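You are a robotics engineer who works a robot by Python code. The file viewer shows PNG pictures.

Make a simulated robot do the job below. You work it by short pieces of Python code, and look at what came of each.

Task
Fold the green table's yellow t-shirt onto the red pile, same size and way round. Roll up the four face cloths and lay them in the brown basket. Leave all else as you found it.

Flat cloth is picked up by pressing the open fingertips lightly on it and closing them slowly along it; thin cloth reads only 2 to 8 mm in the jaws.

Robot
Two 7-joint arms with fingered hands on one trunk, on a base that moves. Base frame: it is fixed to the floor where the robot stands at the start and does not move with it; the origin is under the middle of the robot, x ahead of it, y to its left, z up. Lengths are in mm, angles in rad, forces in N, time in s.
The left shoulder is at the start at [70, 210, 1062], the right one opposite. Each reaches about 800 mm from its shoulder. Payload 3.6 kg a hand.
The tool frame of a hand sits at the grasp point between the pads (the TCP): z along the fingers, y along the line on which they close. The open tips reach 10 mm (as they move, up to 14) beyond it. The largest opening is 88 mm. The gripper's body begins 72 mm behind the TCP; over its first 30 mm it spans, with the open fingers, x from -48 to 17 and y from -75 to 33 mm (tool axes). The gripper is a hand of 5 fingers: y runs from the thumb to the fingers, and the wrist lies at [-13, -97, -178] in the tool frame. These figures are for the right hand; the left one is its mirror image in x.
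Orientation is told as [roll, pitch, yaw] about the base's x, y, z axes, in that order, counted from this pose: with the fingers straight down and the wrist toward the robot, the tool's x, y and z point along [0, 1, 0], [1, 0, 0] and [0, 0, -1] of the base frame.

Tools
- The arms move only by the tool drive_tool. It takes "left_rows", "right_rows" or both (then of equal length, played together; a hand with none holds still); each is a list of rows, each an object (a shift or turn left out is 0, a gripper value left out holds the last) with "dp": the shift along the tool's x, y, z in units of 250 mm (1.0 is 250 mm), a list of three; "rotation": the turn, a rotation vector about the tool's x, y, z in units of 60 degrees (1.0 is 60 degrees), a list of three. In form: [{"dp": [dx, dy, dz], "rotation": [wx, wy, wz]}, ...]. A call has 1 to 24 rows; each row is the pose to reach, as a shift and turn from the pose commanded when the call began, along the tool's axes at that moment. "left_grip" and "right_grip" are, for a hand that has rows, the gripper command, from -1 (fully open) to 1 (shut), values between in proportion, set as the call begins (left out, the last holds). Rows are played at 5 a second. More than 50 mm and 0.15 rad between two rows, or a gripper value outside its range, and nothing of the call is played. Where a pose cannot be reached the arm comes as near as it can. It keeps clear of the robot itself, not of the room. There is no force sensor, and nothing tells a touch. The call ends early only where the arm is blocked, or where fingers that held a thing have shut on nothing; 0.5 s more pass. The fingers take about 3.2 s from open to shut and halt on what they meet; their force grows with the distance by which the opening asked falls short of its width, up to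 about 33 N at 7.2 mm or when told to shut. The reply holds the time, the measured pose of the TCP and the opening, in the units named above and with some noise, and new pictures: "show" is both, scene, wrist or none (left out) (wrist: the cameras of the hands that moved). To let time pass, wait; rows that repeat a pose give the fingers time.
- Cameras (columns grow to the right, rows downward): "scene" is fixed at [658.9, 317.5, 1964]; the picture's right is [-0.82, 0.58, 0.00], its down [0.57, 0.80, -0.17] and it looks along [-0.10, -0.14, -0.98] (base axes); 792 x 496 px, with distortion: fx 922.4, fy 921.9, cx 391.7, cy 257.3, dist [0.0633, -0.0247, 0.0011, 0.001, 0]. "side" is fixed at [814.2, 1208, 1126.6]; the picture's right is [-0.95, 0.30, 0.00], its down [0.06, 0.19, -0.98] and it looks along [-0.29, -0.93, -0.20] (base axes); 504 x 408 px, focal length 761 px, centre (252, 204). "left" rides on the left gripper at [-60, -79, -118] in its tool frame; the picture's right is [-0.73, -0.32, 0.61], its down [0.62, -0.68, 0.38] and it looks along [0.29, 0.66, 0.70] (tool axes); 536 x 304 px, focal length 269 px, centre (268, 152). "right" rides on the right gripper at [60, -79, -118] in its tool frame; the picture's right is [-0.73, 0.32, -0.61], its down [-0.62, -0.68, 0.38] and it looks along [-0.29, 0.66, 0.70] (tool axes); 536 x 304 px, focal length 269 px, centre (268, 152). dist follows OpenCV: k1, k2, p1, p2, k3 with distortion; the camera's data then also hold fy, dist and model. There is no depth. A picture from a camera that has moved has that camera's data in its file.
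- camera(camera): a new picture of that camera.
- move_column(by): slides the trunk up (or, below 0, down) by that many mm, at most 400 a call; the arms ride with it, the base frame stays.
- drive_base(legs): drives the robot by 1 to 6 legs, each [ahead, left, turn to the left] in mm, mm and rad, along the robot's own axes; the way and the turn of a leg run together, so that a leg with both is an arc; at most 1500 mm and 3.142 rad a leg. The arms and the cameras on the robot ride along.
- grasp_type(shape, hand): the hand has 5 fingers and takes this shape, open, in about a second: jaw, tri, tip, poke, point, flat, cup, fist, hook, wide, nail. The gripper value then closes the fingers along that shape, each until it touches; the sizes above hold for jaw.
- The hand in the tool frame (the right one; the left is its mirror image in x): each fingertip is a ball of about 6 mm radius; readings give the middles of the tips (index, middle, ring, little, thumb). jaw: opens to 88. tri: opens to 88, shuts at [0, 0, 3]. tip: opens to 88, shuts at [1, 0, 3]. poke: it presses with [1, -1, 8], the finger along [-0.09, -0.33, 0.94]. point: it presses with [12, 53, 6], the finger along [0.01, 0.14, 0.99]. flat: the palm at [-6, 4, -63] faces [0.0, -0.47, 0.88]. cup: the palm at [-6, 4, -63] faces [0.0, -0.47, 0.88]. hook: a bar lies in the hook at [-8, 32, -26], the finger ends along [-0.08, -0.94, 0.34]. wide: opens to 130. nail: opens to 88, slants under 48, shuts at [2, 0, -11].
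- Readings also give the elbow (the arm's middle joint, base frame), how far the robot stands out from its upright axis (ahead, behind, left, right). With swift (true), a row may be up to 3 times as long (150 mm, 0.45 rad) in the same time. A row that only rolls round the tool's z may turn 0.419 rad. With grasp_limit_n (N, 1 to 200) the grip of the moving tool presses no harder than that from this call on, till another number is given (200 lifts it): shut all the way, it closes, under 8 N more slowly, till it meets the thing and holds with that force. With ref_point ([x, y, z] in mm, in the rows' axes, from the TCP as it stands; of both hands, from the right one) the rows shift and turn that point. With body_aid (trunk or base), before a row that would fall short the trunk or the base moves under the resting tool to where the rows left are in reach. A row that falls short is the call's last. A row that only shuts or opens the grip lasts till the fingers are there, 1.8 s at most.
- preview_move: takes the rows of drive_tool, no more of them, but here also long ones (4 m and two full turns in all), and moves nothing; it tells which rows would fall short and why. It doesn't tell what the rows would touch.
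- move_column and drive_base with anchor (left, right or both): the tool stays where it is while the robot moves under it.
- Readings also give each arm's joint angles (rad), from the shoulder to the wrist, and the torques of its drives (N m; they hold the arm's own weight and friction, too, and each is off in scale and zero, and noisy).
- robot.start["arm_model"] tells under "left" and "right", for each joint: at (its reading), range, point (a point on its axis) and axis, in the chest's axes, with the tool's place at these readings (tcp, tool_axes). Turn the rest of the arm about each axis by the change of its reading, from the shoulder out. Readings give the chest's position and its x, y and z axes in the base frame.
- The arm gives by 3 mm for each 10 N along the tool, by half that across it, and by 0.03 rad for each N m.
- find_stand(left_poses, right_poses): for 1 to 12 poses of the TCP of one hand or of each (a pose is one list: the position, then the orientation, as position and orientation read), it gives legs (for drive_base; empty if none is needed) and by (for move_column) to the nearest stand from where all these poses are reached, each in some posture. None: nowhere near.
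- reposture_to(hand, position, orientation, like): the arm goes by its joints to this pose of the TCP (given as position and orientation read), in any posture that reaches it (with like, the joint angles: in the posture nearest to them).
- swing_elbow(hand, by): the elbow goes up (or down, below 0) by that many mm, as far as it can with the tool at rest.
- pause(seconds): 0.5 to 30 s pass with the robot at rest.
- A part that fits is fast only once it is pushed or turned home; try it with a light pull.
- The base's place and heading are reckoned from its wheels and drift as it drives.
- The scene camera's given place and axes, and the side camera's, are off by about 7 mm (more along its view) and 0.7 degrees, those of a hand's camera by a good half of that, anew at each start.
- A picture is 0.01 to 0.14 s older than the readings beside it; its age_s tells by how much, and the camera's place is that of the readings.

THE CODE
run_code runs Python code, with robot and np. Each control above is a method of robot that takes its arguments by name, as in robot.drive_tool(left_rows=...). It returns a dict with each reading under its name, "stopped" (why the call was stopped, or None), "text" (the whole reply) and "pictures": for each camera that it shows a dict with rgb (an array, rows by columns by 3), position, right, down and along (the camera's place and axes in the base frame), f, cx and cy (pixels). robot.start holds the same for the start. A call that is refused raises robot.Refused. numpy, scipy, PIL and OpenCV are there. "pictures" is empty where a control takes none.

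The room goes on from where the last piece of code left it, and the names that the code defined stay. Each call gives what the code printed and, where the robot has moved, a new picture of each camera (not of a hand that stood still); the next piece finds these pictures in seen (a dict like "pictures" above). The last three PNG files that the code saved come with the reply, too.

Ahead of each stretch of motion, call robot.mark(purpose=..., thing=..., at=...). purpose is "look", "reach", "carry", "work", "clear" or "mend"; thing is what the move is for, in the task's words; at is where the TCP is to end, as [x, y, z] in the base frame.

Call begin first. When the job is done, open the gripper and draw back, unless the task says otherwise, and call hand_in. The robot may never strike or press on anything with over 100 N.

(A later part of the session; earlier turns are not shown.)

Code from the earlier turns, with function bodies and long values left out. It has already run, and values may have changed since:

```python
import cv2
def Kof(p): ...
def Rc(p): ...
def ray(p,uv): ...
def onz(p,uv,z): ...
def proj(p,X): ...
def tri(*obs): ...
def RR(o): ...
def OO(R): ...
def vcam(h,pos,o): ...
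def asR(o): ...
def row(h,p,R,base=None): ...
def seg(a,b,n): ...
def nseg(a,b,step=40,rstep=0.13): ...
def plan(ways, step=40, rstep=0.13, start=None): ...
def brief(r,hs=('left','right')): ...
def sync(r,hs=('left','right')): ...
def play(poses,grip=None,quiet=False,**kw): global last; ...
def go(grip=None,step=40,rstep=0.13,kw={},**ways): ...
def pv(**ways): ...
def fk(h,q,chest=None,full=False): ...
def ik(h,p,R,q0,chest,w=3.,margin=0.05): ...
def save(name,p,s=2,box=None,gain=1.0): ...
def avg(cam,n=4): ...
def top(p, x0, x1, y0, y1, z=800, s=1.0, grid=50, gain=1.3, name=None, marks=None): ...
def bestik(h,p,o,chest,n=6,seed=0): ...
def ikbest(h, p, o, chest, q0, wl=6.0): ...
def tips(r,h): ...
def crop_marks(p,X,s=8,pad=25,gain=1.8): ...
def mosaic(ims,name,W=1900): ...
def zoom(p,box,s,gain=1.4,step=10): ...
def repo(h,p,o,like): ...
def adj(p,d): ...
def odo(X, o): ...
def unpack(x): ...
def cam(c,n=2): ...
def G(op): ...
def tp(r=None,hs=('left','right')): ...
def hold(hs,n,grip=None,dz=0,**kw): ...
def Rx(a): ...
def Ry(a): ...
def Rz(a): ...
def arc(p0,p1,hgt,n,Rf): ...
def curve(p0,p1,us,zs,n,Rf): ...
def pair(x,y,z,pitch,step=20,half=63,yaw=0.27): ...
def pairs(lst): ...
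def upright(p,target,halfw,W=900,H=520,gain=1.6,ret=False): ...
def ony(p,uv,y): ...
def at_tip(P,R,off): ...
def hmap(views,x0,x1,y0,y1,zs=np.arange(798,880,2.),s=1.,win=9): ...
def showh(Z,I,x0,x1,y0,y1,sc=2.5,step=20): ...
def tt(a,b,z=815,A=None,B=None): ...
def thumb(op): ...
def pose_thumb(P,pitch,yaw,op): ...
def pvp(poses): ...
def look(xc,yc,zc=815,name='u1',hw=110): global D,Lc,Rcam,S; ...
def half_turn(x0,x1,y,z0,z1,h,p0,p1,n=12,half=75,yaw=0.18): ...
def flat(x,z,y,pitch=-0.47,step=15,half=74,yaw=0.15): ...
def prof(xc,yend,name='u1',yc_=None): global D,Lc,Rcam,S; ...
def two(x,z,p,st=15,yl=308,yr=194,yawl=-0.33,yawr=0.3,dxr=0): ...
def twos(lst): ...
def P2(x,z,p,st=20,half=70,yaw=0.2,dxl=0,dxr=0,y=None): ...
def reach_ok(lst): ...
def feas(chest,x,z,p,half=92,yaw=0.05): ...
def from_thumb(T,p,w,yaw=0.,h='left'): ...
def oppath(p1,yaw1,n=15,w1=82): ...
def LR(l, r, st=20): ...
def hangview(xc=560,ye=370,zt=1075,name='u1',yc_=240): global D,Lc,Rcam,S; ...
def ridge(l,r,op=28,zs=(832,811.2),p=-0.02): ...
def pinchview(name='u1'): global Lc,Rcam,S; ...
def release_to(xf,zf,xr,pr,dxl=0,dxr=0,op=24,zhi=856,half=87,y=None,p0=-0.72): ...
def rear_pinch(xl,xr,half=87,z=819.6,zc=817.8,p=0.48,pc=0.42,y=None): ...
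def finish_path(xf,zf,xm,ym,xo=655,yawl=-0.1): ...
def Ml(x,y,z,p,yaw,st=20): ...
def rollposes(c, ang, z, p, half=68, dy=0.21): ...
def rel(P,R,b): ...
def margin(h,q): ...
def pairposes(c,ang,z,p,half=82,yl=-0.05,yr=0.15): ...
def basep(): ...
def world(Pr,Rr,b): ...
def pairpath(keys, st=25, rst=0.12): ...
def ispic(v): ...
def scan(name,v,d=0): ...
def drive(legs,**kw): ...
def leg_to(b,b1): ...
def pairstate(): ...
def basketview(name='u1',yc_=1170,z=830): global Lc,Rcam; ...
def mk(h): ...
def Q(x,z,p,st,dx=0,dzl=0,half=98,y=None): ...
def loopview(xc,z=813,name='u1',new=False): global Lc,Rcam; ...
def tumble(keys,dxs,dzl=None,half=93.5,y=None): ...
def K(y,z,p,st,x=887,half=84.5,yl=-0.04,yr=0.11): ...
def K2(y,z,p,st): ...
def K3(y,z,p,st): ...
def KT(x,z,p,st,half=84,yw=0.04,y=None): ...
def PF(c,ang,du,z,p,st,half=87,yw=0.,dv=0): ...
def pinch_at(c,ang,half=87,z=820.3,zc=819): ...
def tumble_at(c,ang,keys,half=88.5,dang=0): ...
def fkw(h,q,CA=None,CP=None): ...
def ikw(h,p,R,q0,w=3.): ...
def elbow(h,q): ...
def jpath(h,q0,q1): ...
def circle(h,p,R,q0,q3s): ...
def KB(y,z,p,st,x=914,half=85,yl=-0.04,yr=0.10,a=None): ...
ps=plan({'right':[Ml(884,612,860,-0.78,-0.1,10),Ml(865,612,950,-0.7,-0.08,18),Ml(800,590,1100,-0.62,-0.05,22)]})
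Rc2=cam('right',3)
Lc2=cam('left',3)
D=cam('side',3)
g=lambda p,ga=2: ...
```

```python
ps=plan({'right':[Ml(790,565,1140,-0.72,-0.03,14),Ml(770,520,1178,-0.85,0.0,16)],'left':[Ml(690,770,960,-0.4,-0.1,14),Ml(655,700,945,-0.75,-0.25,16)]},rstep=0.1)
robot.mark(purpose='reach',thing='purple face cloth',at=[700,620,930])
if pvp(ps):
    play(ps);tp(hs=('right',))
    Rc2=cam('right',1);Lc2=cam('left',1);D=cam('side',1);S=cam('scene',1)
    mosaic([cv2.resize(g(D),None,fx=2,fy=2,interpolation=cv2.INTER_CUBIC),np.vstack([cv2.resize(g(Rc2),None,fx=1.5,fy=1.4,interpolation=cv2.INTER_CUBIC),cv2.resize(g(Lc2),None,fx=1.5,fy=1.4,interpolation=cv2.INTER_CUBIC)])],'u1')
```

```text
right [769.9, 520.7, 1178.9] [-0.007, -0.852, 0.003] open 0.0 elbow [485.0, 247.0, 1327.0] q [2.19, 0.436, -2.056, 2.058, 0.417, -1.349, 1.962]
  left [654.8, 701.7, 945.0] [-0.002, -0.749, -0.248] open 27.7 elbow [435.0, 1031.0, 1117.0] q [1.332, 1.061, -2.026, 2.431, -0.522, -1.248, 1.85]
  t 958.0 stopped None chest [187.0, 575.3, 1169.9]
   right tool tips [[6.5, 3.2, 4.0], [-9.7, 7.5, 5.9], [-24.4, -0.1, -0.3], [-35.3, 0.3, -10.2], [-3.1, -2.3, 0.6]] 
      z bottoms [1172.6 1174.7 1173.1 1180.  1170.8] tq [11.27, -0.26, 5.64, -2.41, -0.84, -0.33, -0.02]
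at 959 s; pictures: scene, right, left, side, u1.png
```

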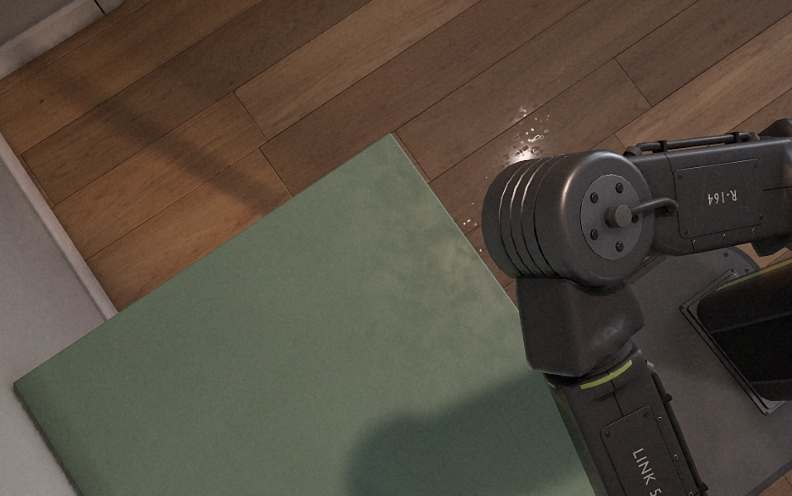

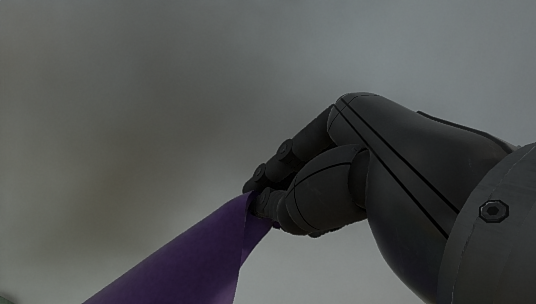

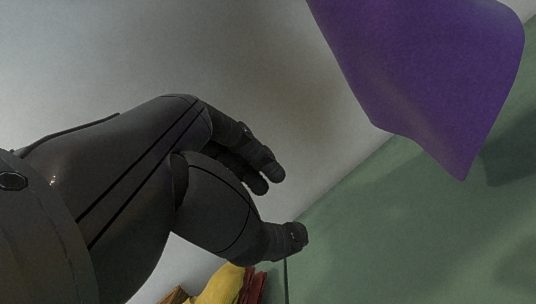

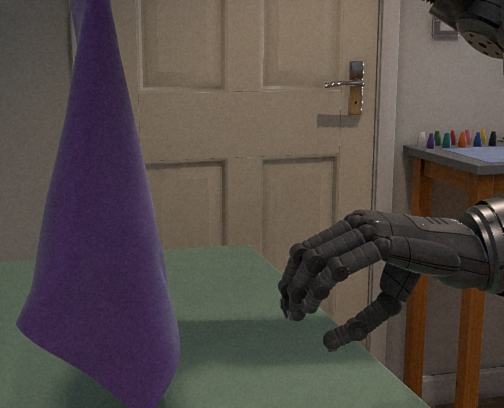

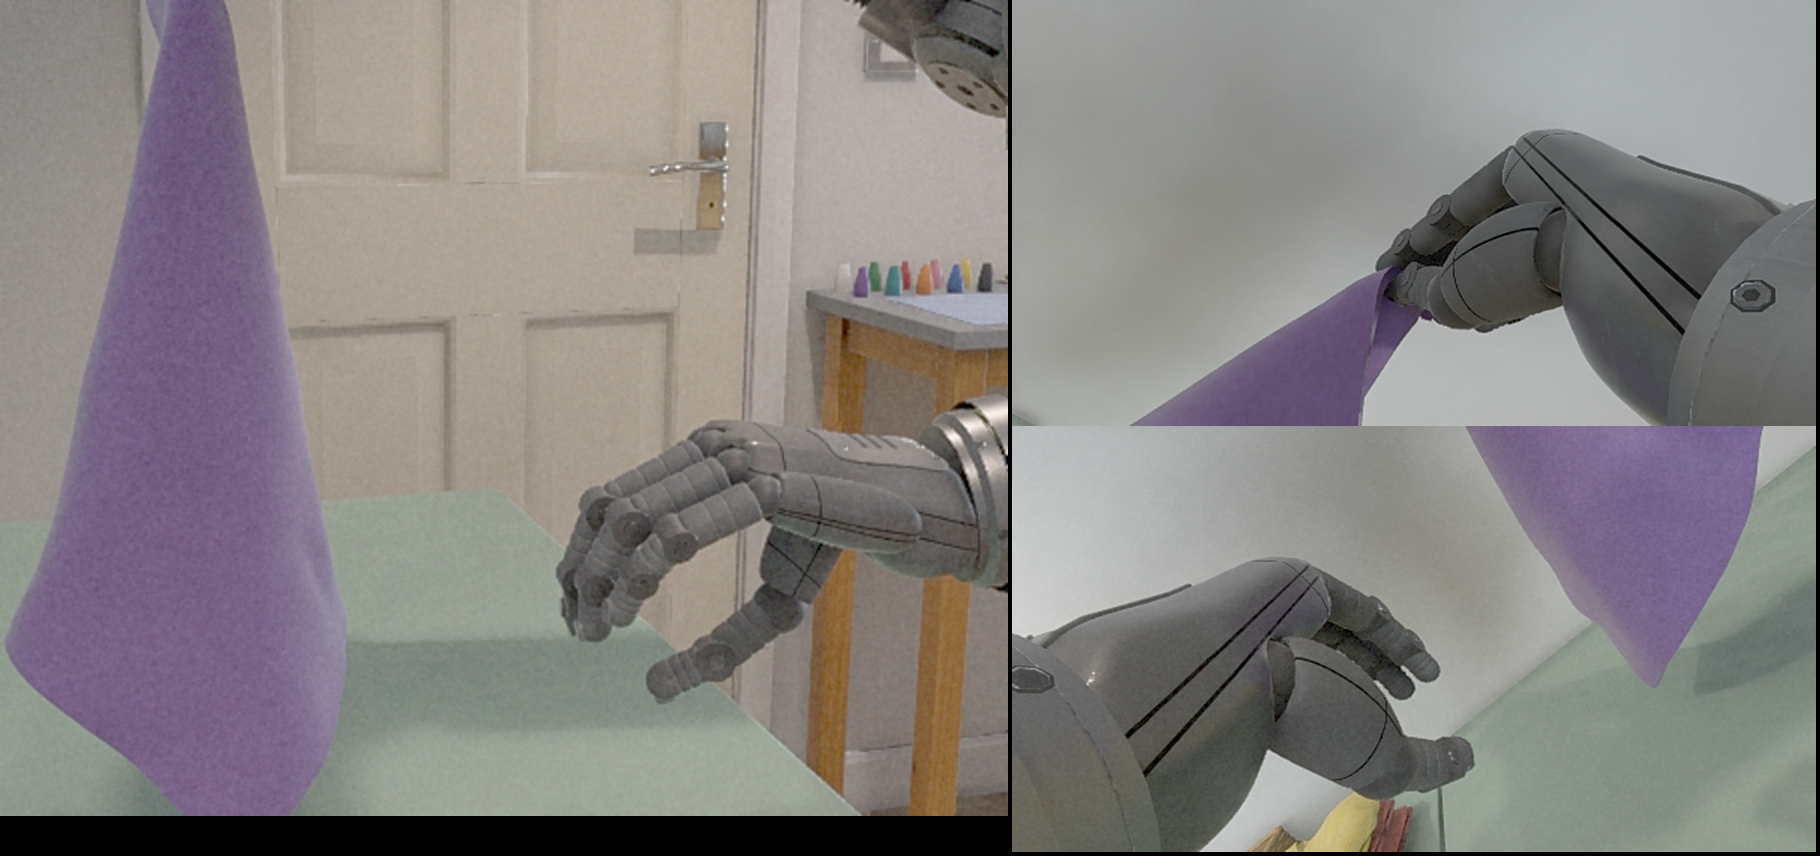

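```python
robot.mark(purpose='carry',thing='purple face cloth',at=[830,215,1180])
ps=plan({'right':[Ml(850,495,1182,-0.85,0.0,13),Ml(925,462,1182,-0.85,0.0,13)],'left':[Ml(690,800,970,-0.45,-0.1,25),Ml(715,880,990,-0.15,0.0,25)]},rstep=0.1)
print(pvp(ps),len(ps['left']))
r=drive([leg_to(basep(),(72,330,-0.04))]);brief(r);tp(hs=('right',))
Rc2=cam('right',1);Lc2=cam('left',1);D=cam('side',1);S=cam('scene',1)
mosaic([cv2.resize(g(D),None,fx=1.6,fy=1.6,interpolation=cv2.INTER_CUBIC),cv2.resize(g(S),None,fx=1.3,fy=1.3,interpolation=cv2.INTER_CUBIC)],'u1')
```

```text
True 14
base [74.8, 325.1, -0.041] stopped None t 962.5
  left [546.0, 452.7, 945.1] [0.0, -0.75, -0.25] open 27.7 elbow [327.0, 783.0, 1117.0] q [1.332, 1.061, -2.026, 2.431, -0.524, -1.248, 1.85]
  right [660.0, 271.3, 1179.2] [-0.002, -0.852, -0.002] open 0.0 elbow [376.0, -2.0, 1327.0] q [2.189, 0.438, -2.054, 2.061, 0.419, -1.351, 1.963]
  t 962.5 stopped None chest [78.0, 326.7, 1169.9]
   right tool tips [[6.5, 3.2, 4.0], [-9.7, 7.5, 5.9], [-24.4, -0.1, -0.3], [-35.3, 0.3, -10.2], [-3.4, -1.8, 0.9]] 
      z bottoms [1173.  1175.  1173.4 1180.2 1171.3] tq [10.73, 0.12, 4.92, -2.69, -0.85, -0.24, -0.01]
at 964 s; pictures: scene, right, left, side, u1.png
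```

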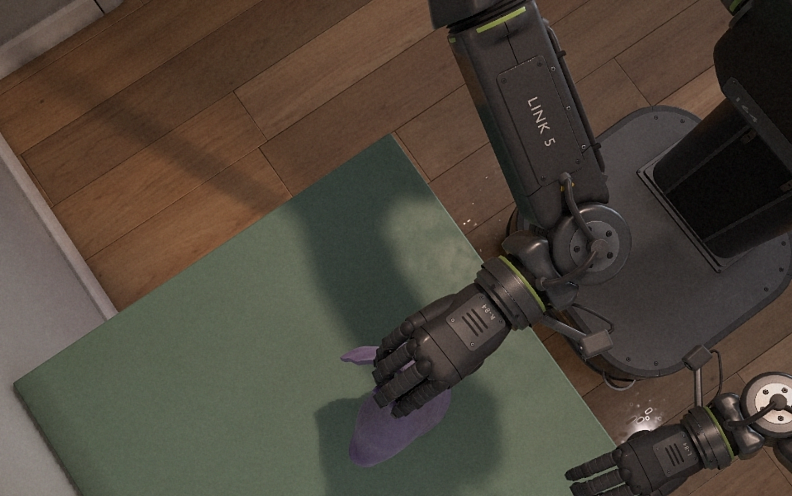

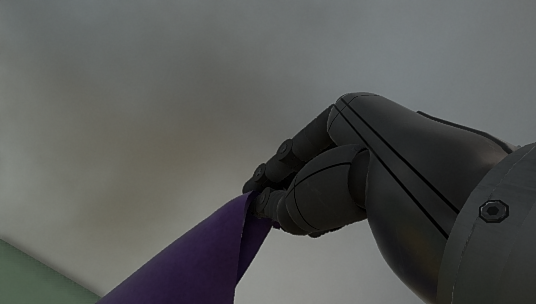

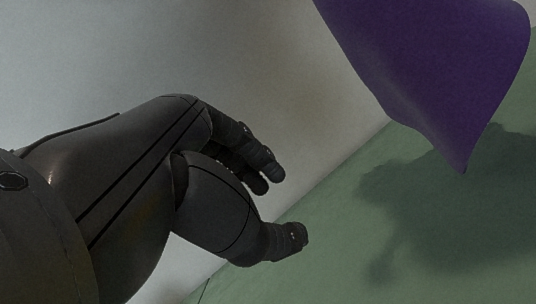

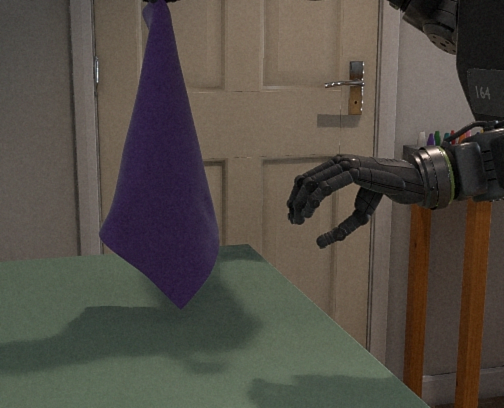

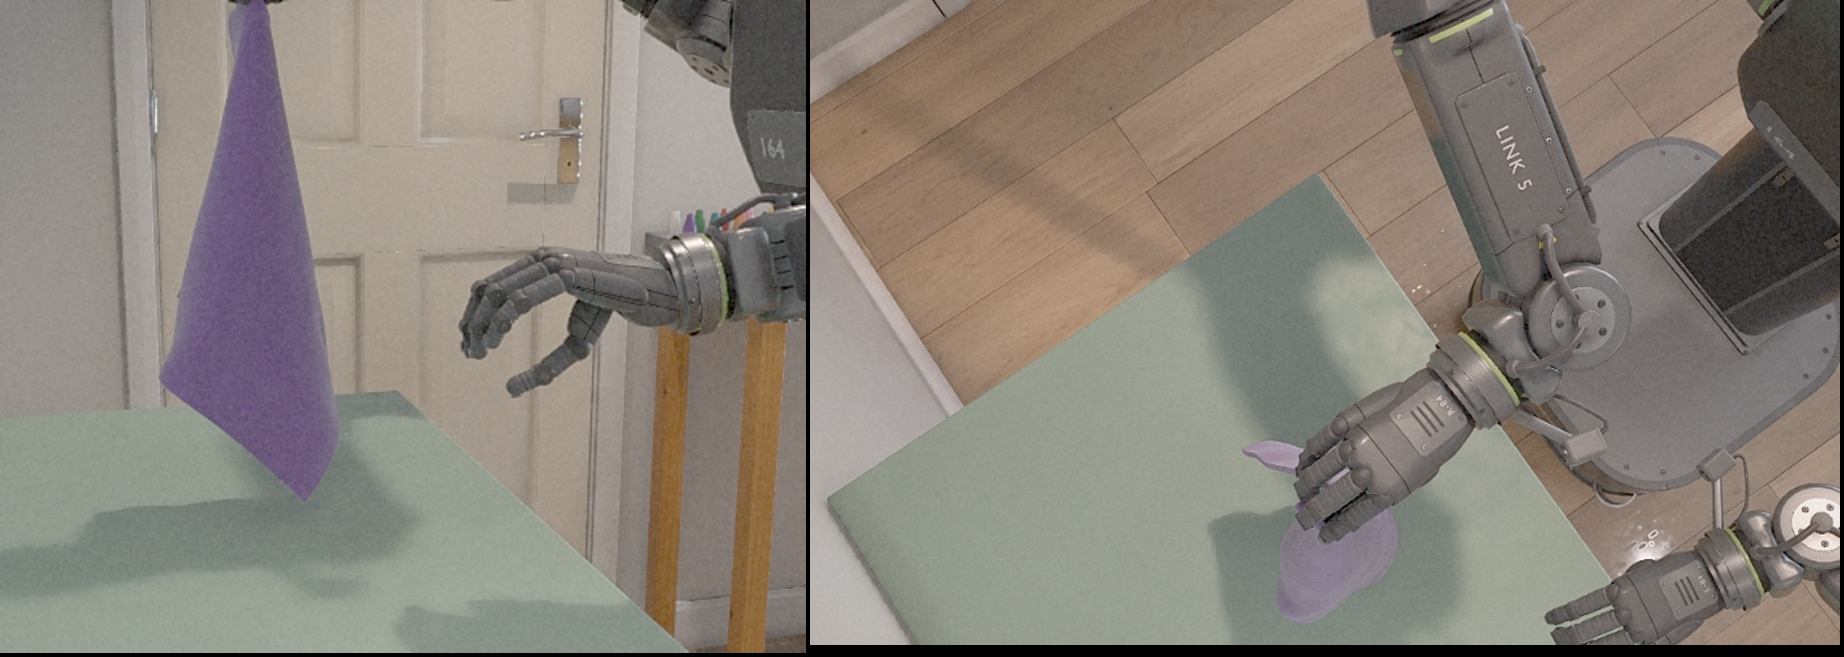

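```python
R_=[Ml(820,205,1176,-0.85,0.0,16),Ml(812,213,1148,-0.85,0.0,9),Ml(775,250,1085,-0.8,0,14),Ml(692,333,930,-0.7,0.05,18),Ml(632,393,848,-0.62,0.1,16),Ml(600,425,826,-0.6,0.1,12)]
L_=[Ml(600,560,970,-0.45,-0.15,16),Ml(603,575,972,-0.42,-0.14,9),Ml(610,610,975,-0.3,-0.1,14),Ml(615,650,975,-0.15,-0.04,18),Ml(615,650,975,-0.15,-0.04,18),Ml(615,650,975,-0.15,-0.04,18)]
ps=plan({'right':R_,'left':L_},rstep=0.1);print(len(ps['left']))
robot.mark(purpose='work',thing='purple face cloth',at=[600,425,826])
if pvp(ps):
    play(ps);tp(hs=('right',))
    Rc2=cam('right',1);Lc2=cam('left',1);D=cam('side',2);S=cam('scene',1)
    mosaic([top(S,520,950,100,540,806,1.9,gain=1.8),upright(D,(720,350,820),200,1000,600,gain=2)],'u1')
```

```text
45
  right [600.4, 426.2, 825.7] [-0.002, -0.6, 0.103] open 0.0 elbow [383.0, 111.0, 984.0] q [0.934, 0.073, -1.696, 1.538, -0.339, -1.379, 1.681]
  left [615.3, 650.4, 974.2] [0.0, -0.152, -0.04] open 27.7 elbow [250.0, 827.0, 1182.0] q [1.841, 1.375, -1.981, 2.037, 0.929, -0.838, 0.935]
  t 975.4 stopped None chest [78.2, 328.9, 1169.6]
   right tool tips [[6.5, 3.2, 4.0], [-9.7, 7.5, 5.9], [-24.4, -0.1, -0.3], [-35.3, 0.3, -10.2], [-3.8, -2.8, -0.2]] 
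      z bottoms [818.2 819.1 819.9 828.3 818.3] tq [9.58, -3.48, 4.3, 2.92, -0.81, -0.01, 0.06]
at 975 s; pictures: scene, right, left, side, u1.png
```

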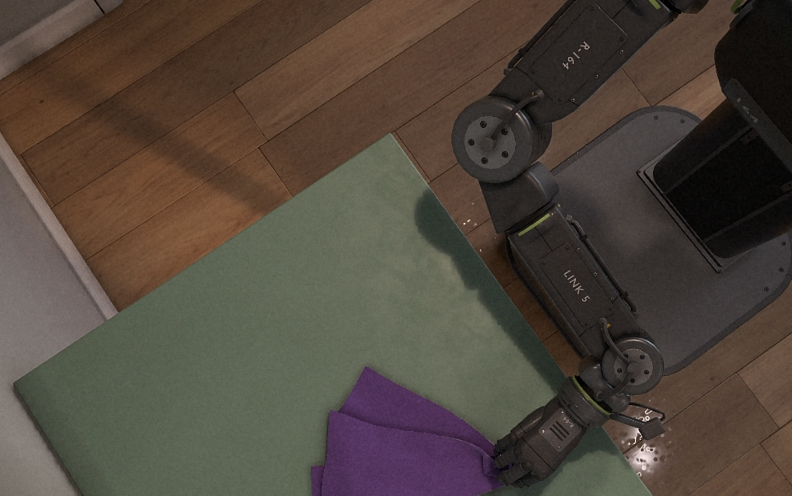

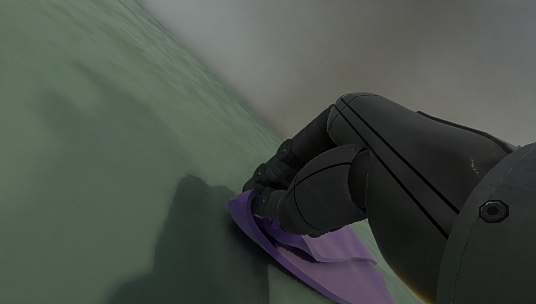

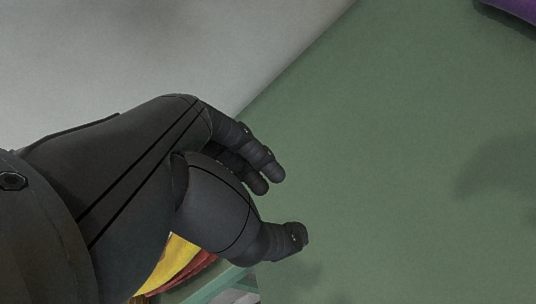

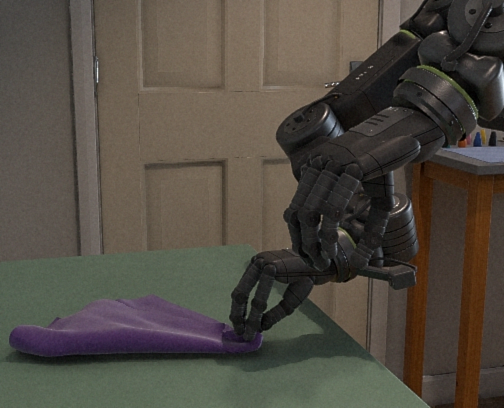

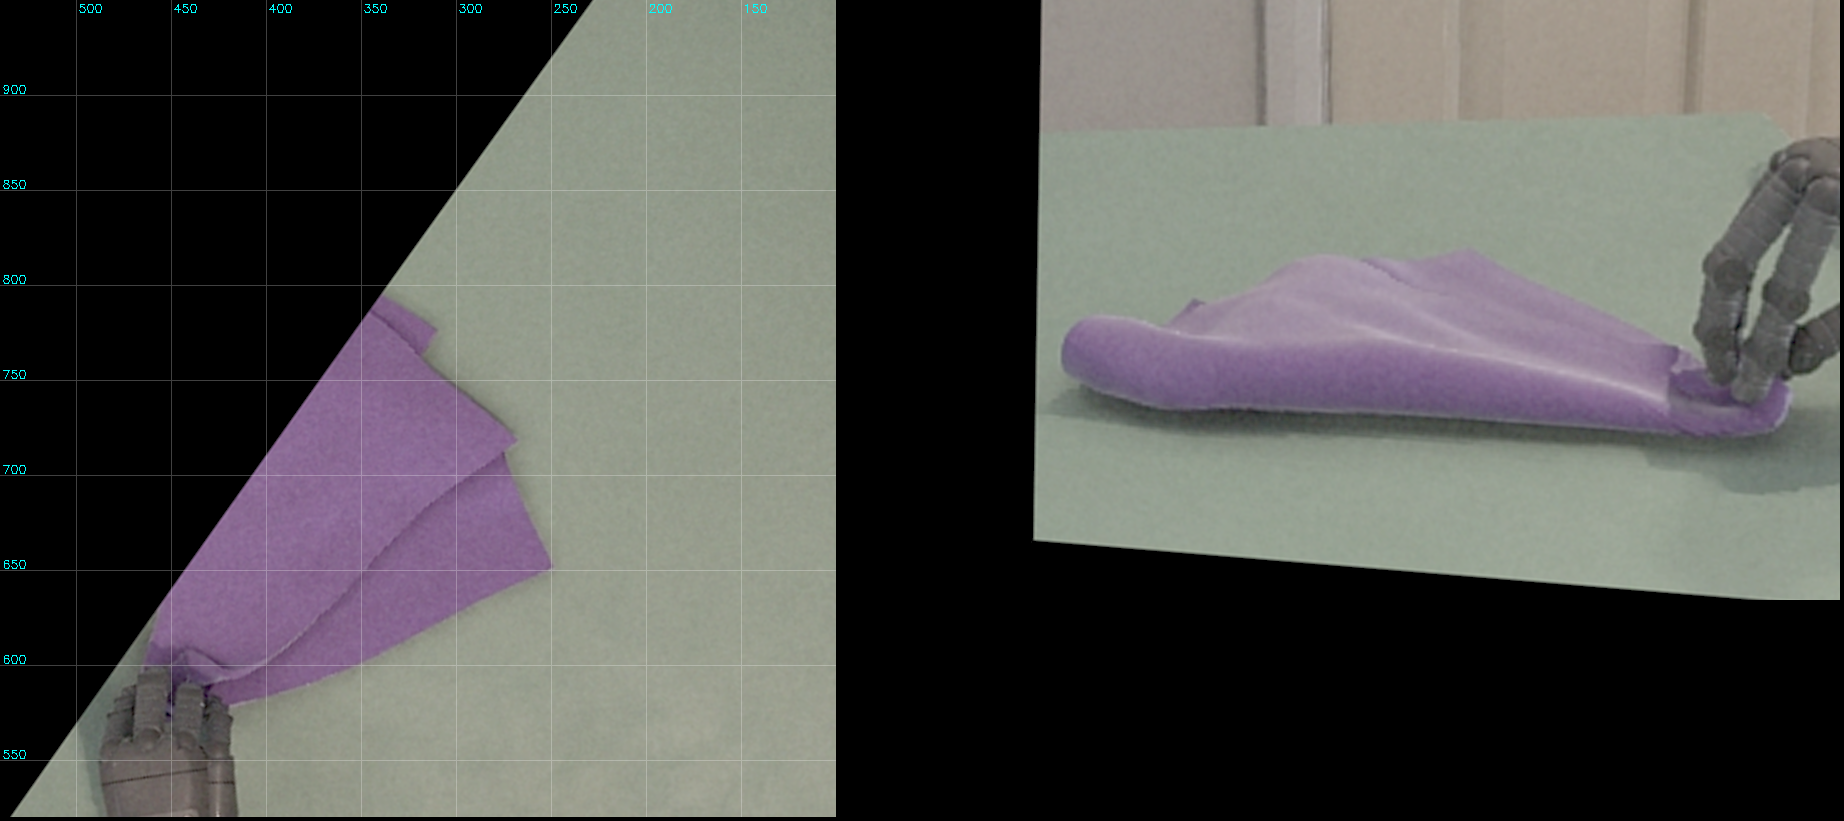

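```python
ps=plan({'right':[Ml(594,430,831,-0.6,0.1,2),Ml(580,425,850,-0.55,0.1,8),Ml(620,320,895,-0.25,0.05,22),Ml(655,250,880,-0.06,-0.1,22)],'left':[Ml(615,648,974,-0.15,-0.04,20),Ml(613,640,970,-0.15,-0.04,20),Ml(605,540,930,-0.25,-0.1,22),Ml(600,465,895,-0.3,-0.15,22)]},rstep=0.12)
robot.mark(purpose='reach',thing='purple face cloth',at=[690,265,811])
if pvp(ps):
    play(ps,{'right':G(28)})
    Rc2=cam('right',4);Lc2=cam('left',4);D=cam('side',4);S=cam('scene',1)
    mosaic([top(Lc2,540,900,180,500,810,2.2,grid=20,gain=1.9),top(Rc2,540,900,180,500,810,2.2,grid=20,gain=1.9),top(S,540,900,200,520,810,1.4,gain=1.8),upright(D,(640,450,820),110,1000,500,gain=2),upright(Lc2,(630,410,815),90,880,500,gain=2)],'u1')
```

```text
["right hand would fall short: row 16, 17, 18, 19 (row 16: the arm would meet the robot's body; short by 5.0 mm and 0.017 rad; another posture of the arm reaches the last pose; with body_aid the robot looks for a place from which the rows are in reach)"]
at 975 s; pictures: scene, side
```

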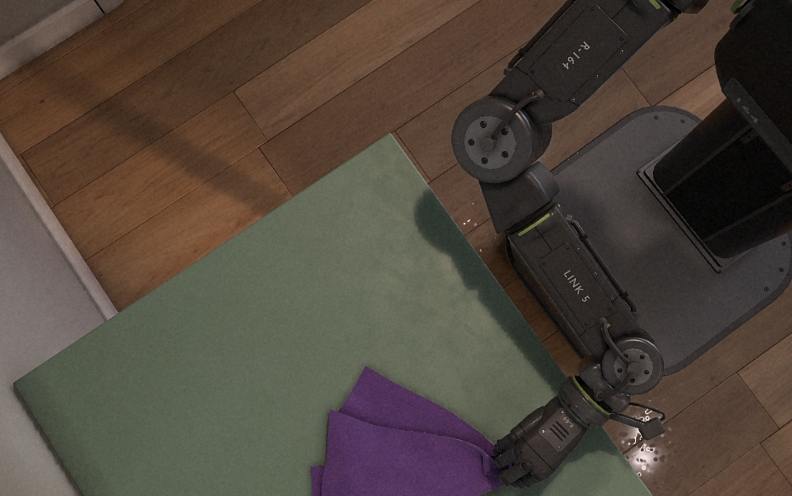

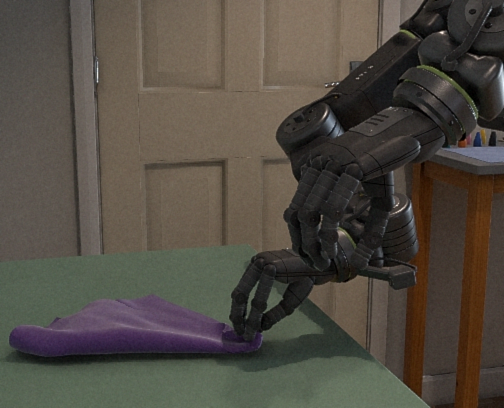

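```python
L_=[Ml(615,648,974,-0.15,-0.04,20),Ml(613,640,970,-0.15,-0.04,20),Ml(610,560,940,-0.25,-0.1,22),Ml(605,500,915,-0.3,-0.12,22),Ml(602,470,897,-0.3,-0.15,22)]
ps=plan({'right':[Ml(596,428,831,-0.6,0.1,2),Ml(590,422,852,-0.58,0.1,8),Ml(645,330,885,-0.55,0.1,22),Ml(678,262,885,-0.35,0.1,22),Ml(680,250,878,-0.1,0.1,22)],'left':L_},rstep=0.12)
if pvp(ps):
    play(ps,{'right':G(28)})
    Rc2=cam('right',4);Lc2=cam('left',4);D=cam('side',4);S=cam('scene',1)
    mosaic([top(Lc2,540,900,180,500,810,2.2,grid=20,gain=1.9),top(Rc2,540,900,180,500,810,2.2,grid=20,gain=1.9),top(S,540,900,200,520,810,1.4,gain=1.8),upright(D,(640,450,820),110,1000,500,gain=2),upright(Lc2,(630,410,815),90,880,500,gain=2)],'u1')
```

```text
right [680.6, 250.6, 876.7] [0.004, -0.103, 0.103] open 28.9 elbow [383.0, -3.0, 1025.0] q [1.005, 0.443, -1.183, 1.597, 0.473, -1.216, 0.956]
  left [602.4, 470.5, 896.3] [-0.002, -0.302, -0.147] open 27.7 elbow [364.0, 759.0, 1148.0] q [1.522, 0.941, -1.988, 2.164, 0.234, -1.049, 1.656]
  t 980.6 stopped None chest [78.9, 327.4, 1169.7]
at 981 s; pictures: scene, right, left, side, u1.png
```

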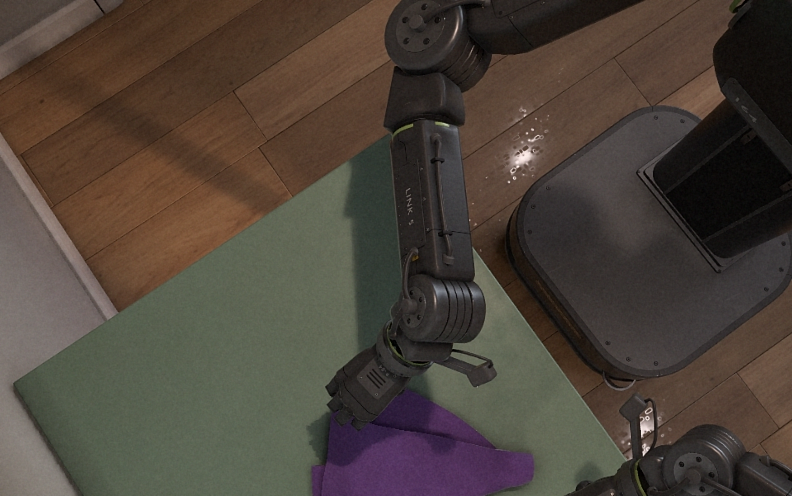

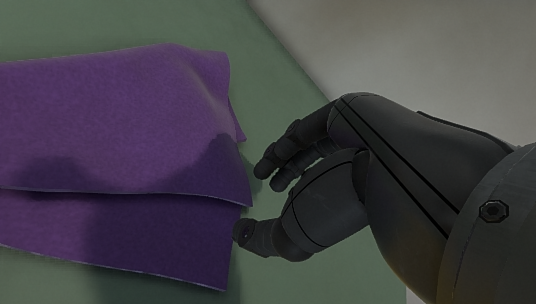

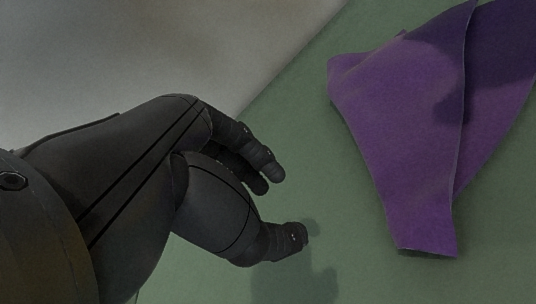

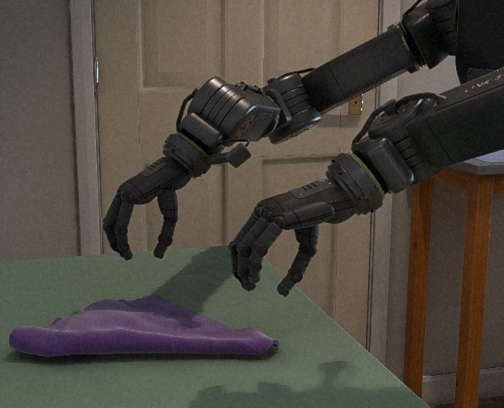

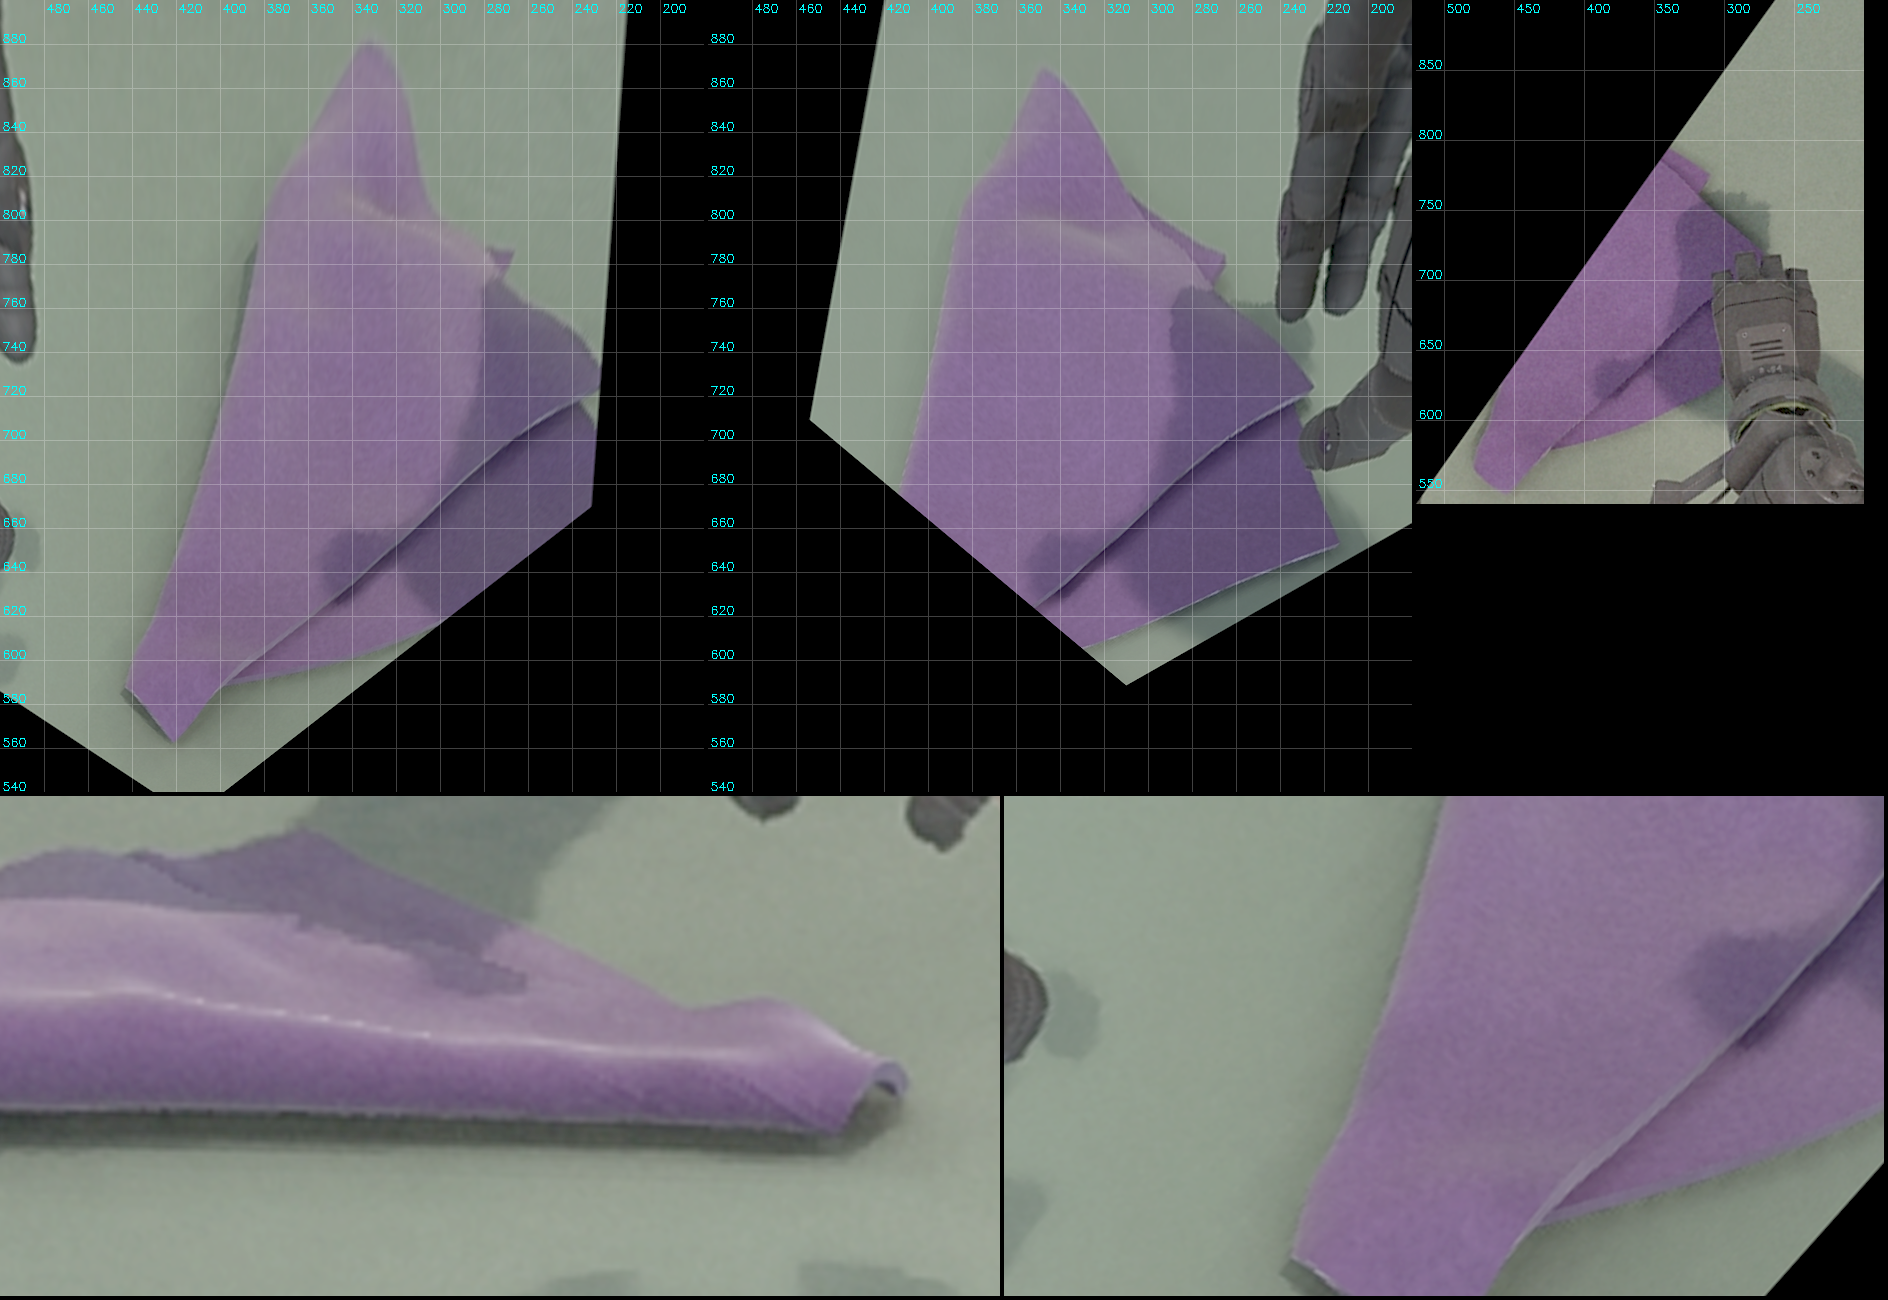

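```python
print(Lc2['position'],Rc2['position'])
a,va=upright(Rc2,(725,250,812),60,940,620,gain=2,ret=True)
for z,c in [(805,(0,255,255)),(815,(255,255,0))]:
    pass
mosaic([top(Rc2,670,800,200,310,812,6,grid=10,gain=2),top(Lc2,670,800,200,310,812,6,grid=10,gain=2),a,upright(D,(725,280,815),70,900,400,gain=2.2)],'u1')
```

```text
[482.43 429.09 986.48] [577.35 299.47 989.51]
at 981 s; pictures: u1.png
```

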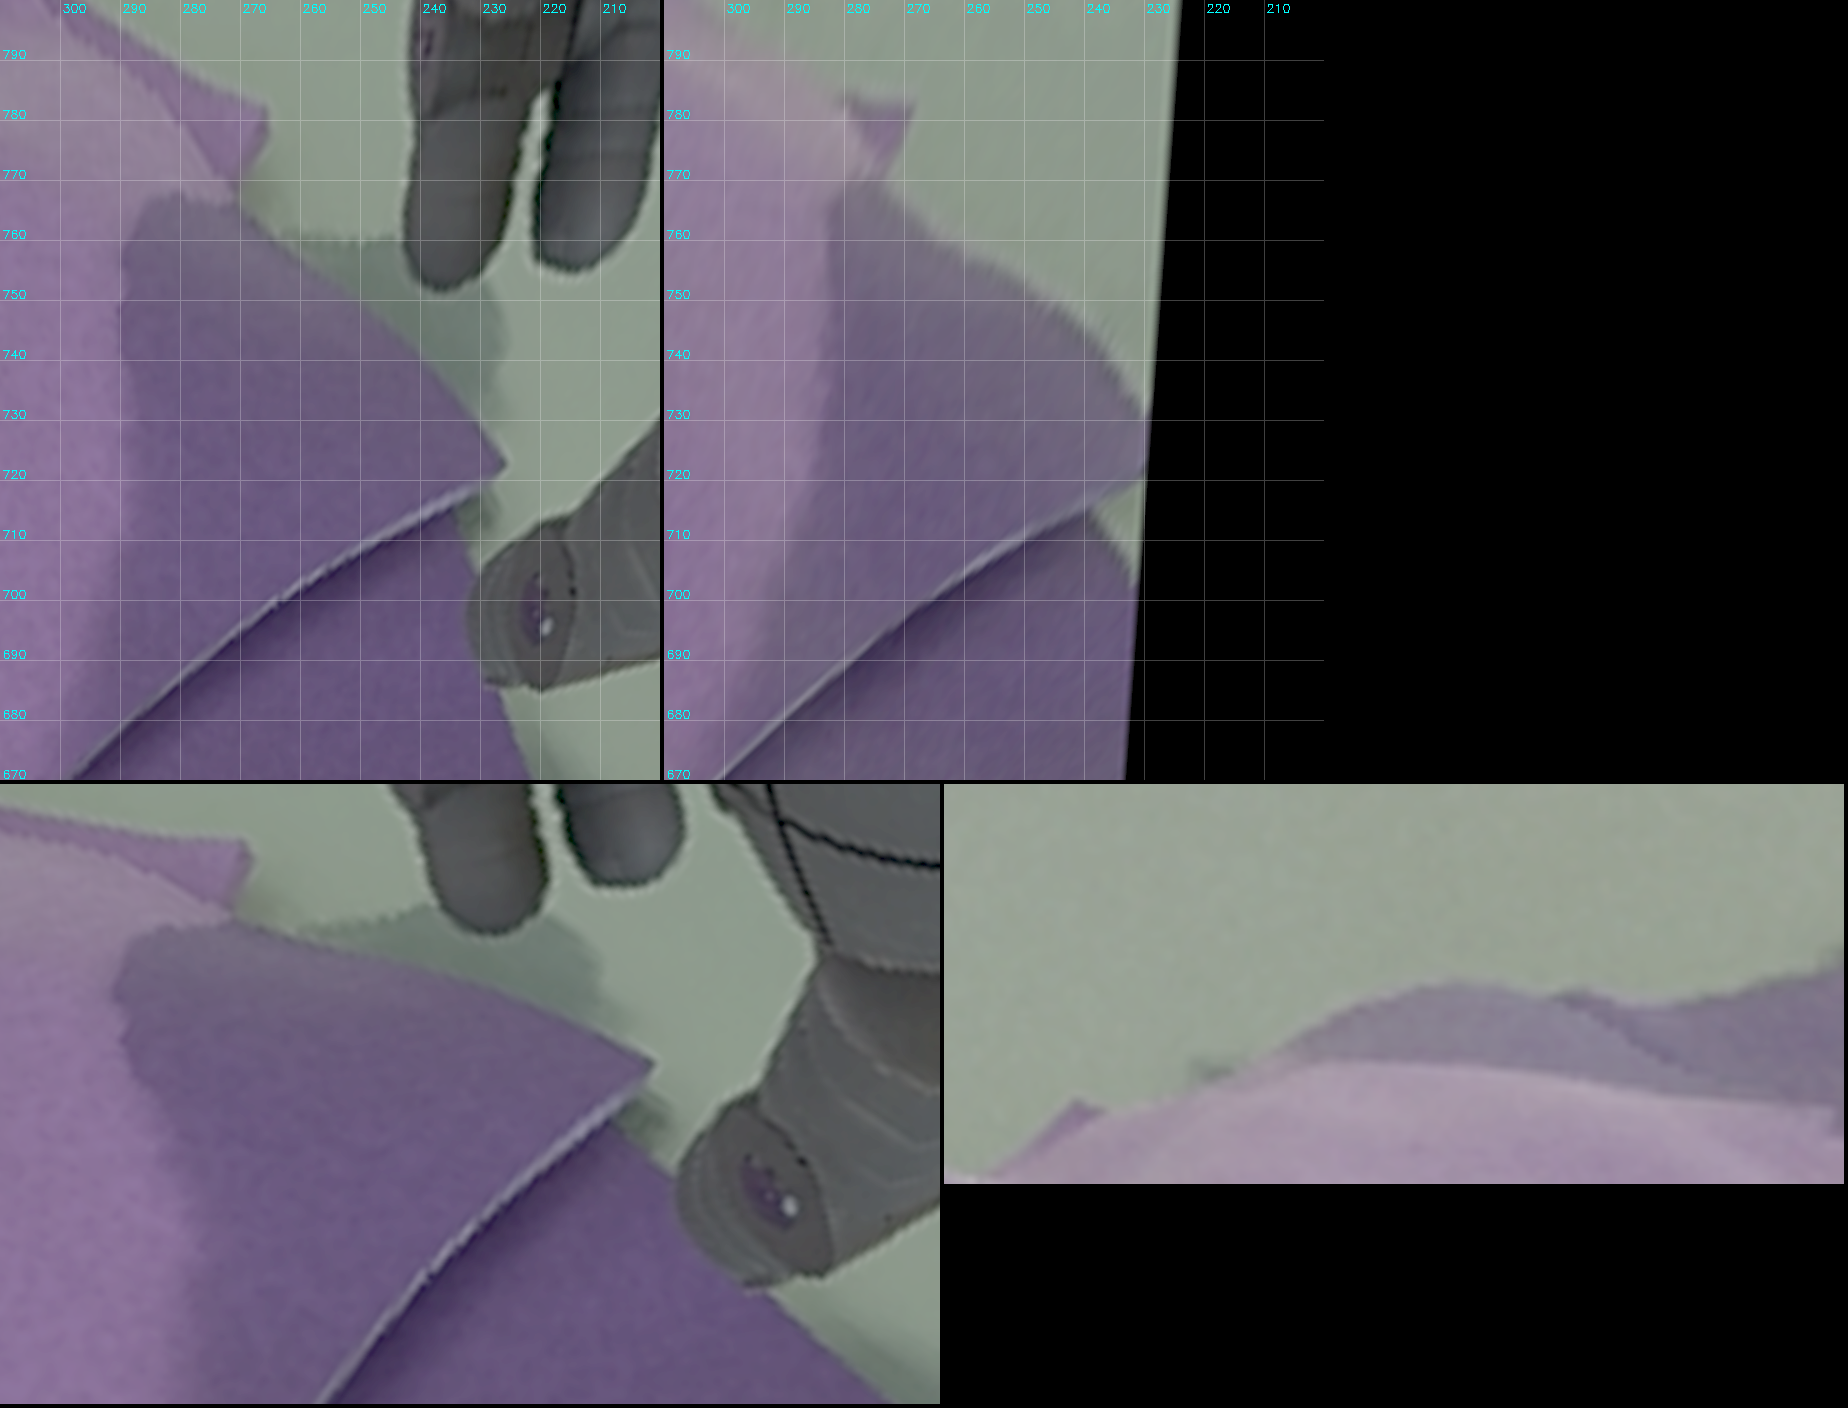

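```python
ps=plan({'right':[Ml(724,249,848,-0.02,0.05,10),Ml(728.5,249,817,0.0,0.05,8)],'left':[Ml(612,560,935,-0.2,-0.1,20),Ml(620,640,960,-0.15,-0.05,20)]},rstep=0.12)
robot.mark(purpose='reach',thing='purple face cloth',at=[728,249,817])
if pvp(ps):
    play(ps,{'right':G(48)},quiet=True);tp(hs=('right',))
    Ra=cam('right',2)
    hold(['right'],6,{'right':1});tp(hs=('right',))
    Rc2=cam('right',4);D=cam('side',4)
    mosaic([upright(Ra,(725,255,812),60,940,560,gain=2.2),upright(Rc2,(725,255,812),60,940,560,gain=2.2),upright(D,(725,290,815),70,900,400,gain=2.2)],'u1')
```

```text
right tool tips [[4.5, 30.3, 3.8], [-9.3, 29.3, 3.6], [-23.5, 29.0, 0.3], [-35.6, 31.5, -10.3], [0.1, -30.3, 1.8]] 
      z bottoms [806.5 806.7 810.  820.7 808.3] tq [13.87, 0.16, 4.24, 3.09, -0.31, 0.36, 0.0]
  right [729.6, 250.0, 816.4] [-0.002, -0.003, 0.051] open 0.0 elbow [400.0, 52.0, 1021.0] q [1.021, 0.257, -1.185, 1.134, 0.534, -1.056, 0.827]
  t 987.1 stopped None chest [78.7, 328.2, 1170.2]
   right tool tips [[4.5, 3.4, 3.7], [-9.3, 3.5, 4.7], [-24.3, -1.5, 0.9], [-36.5, 0.1, -11.6], [0.6, -11.0, 3.1]] 
      z bottoms [806.7 805.7 809.5 822.1 807.3] tq [13.67, 0.22, 4.01, 2.61, -0.27, 0.21, 0.01]
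at 987 s; pictures: scene, right, left, side, u1.png
```

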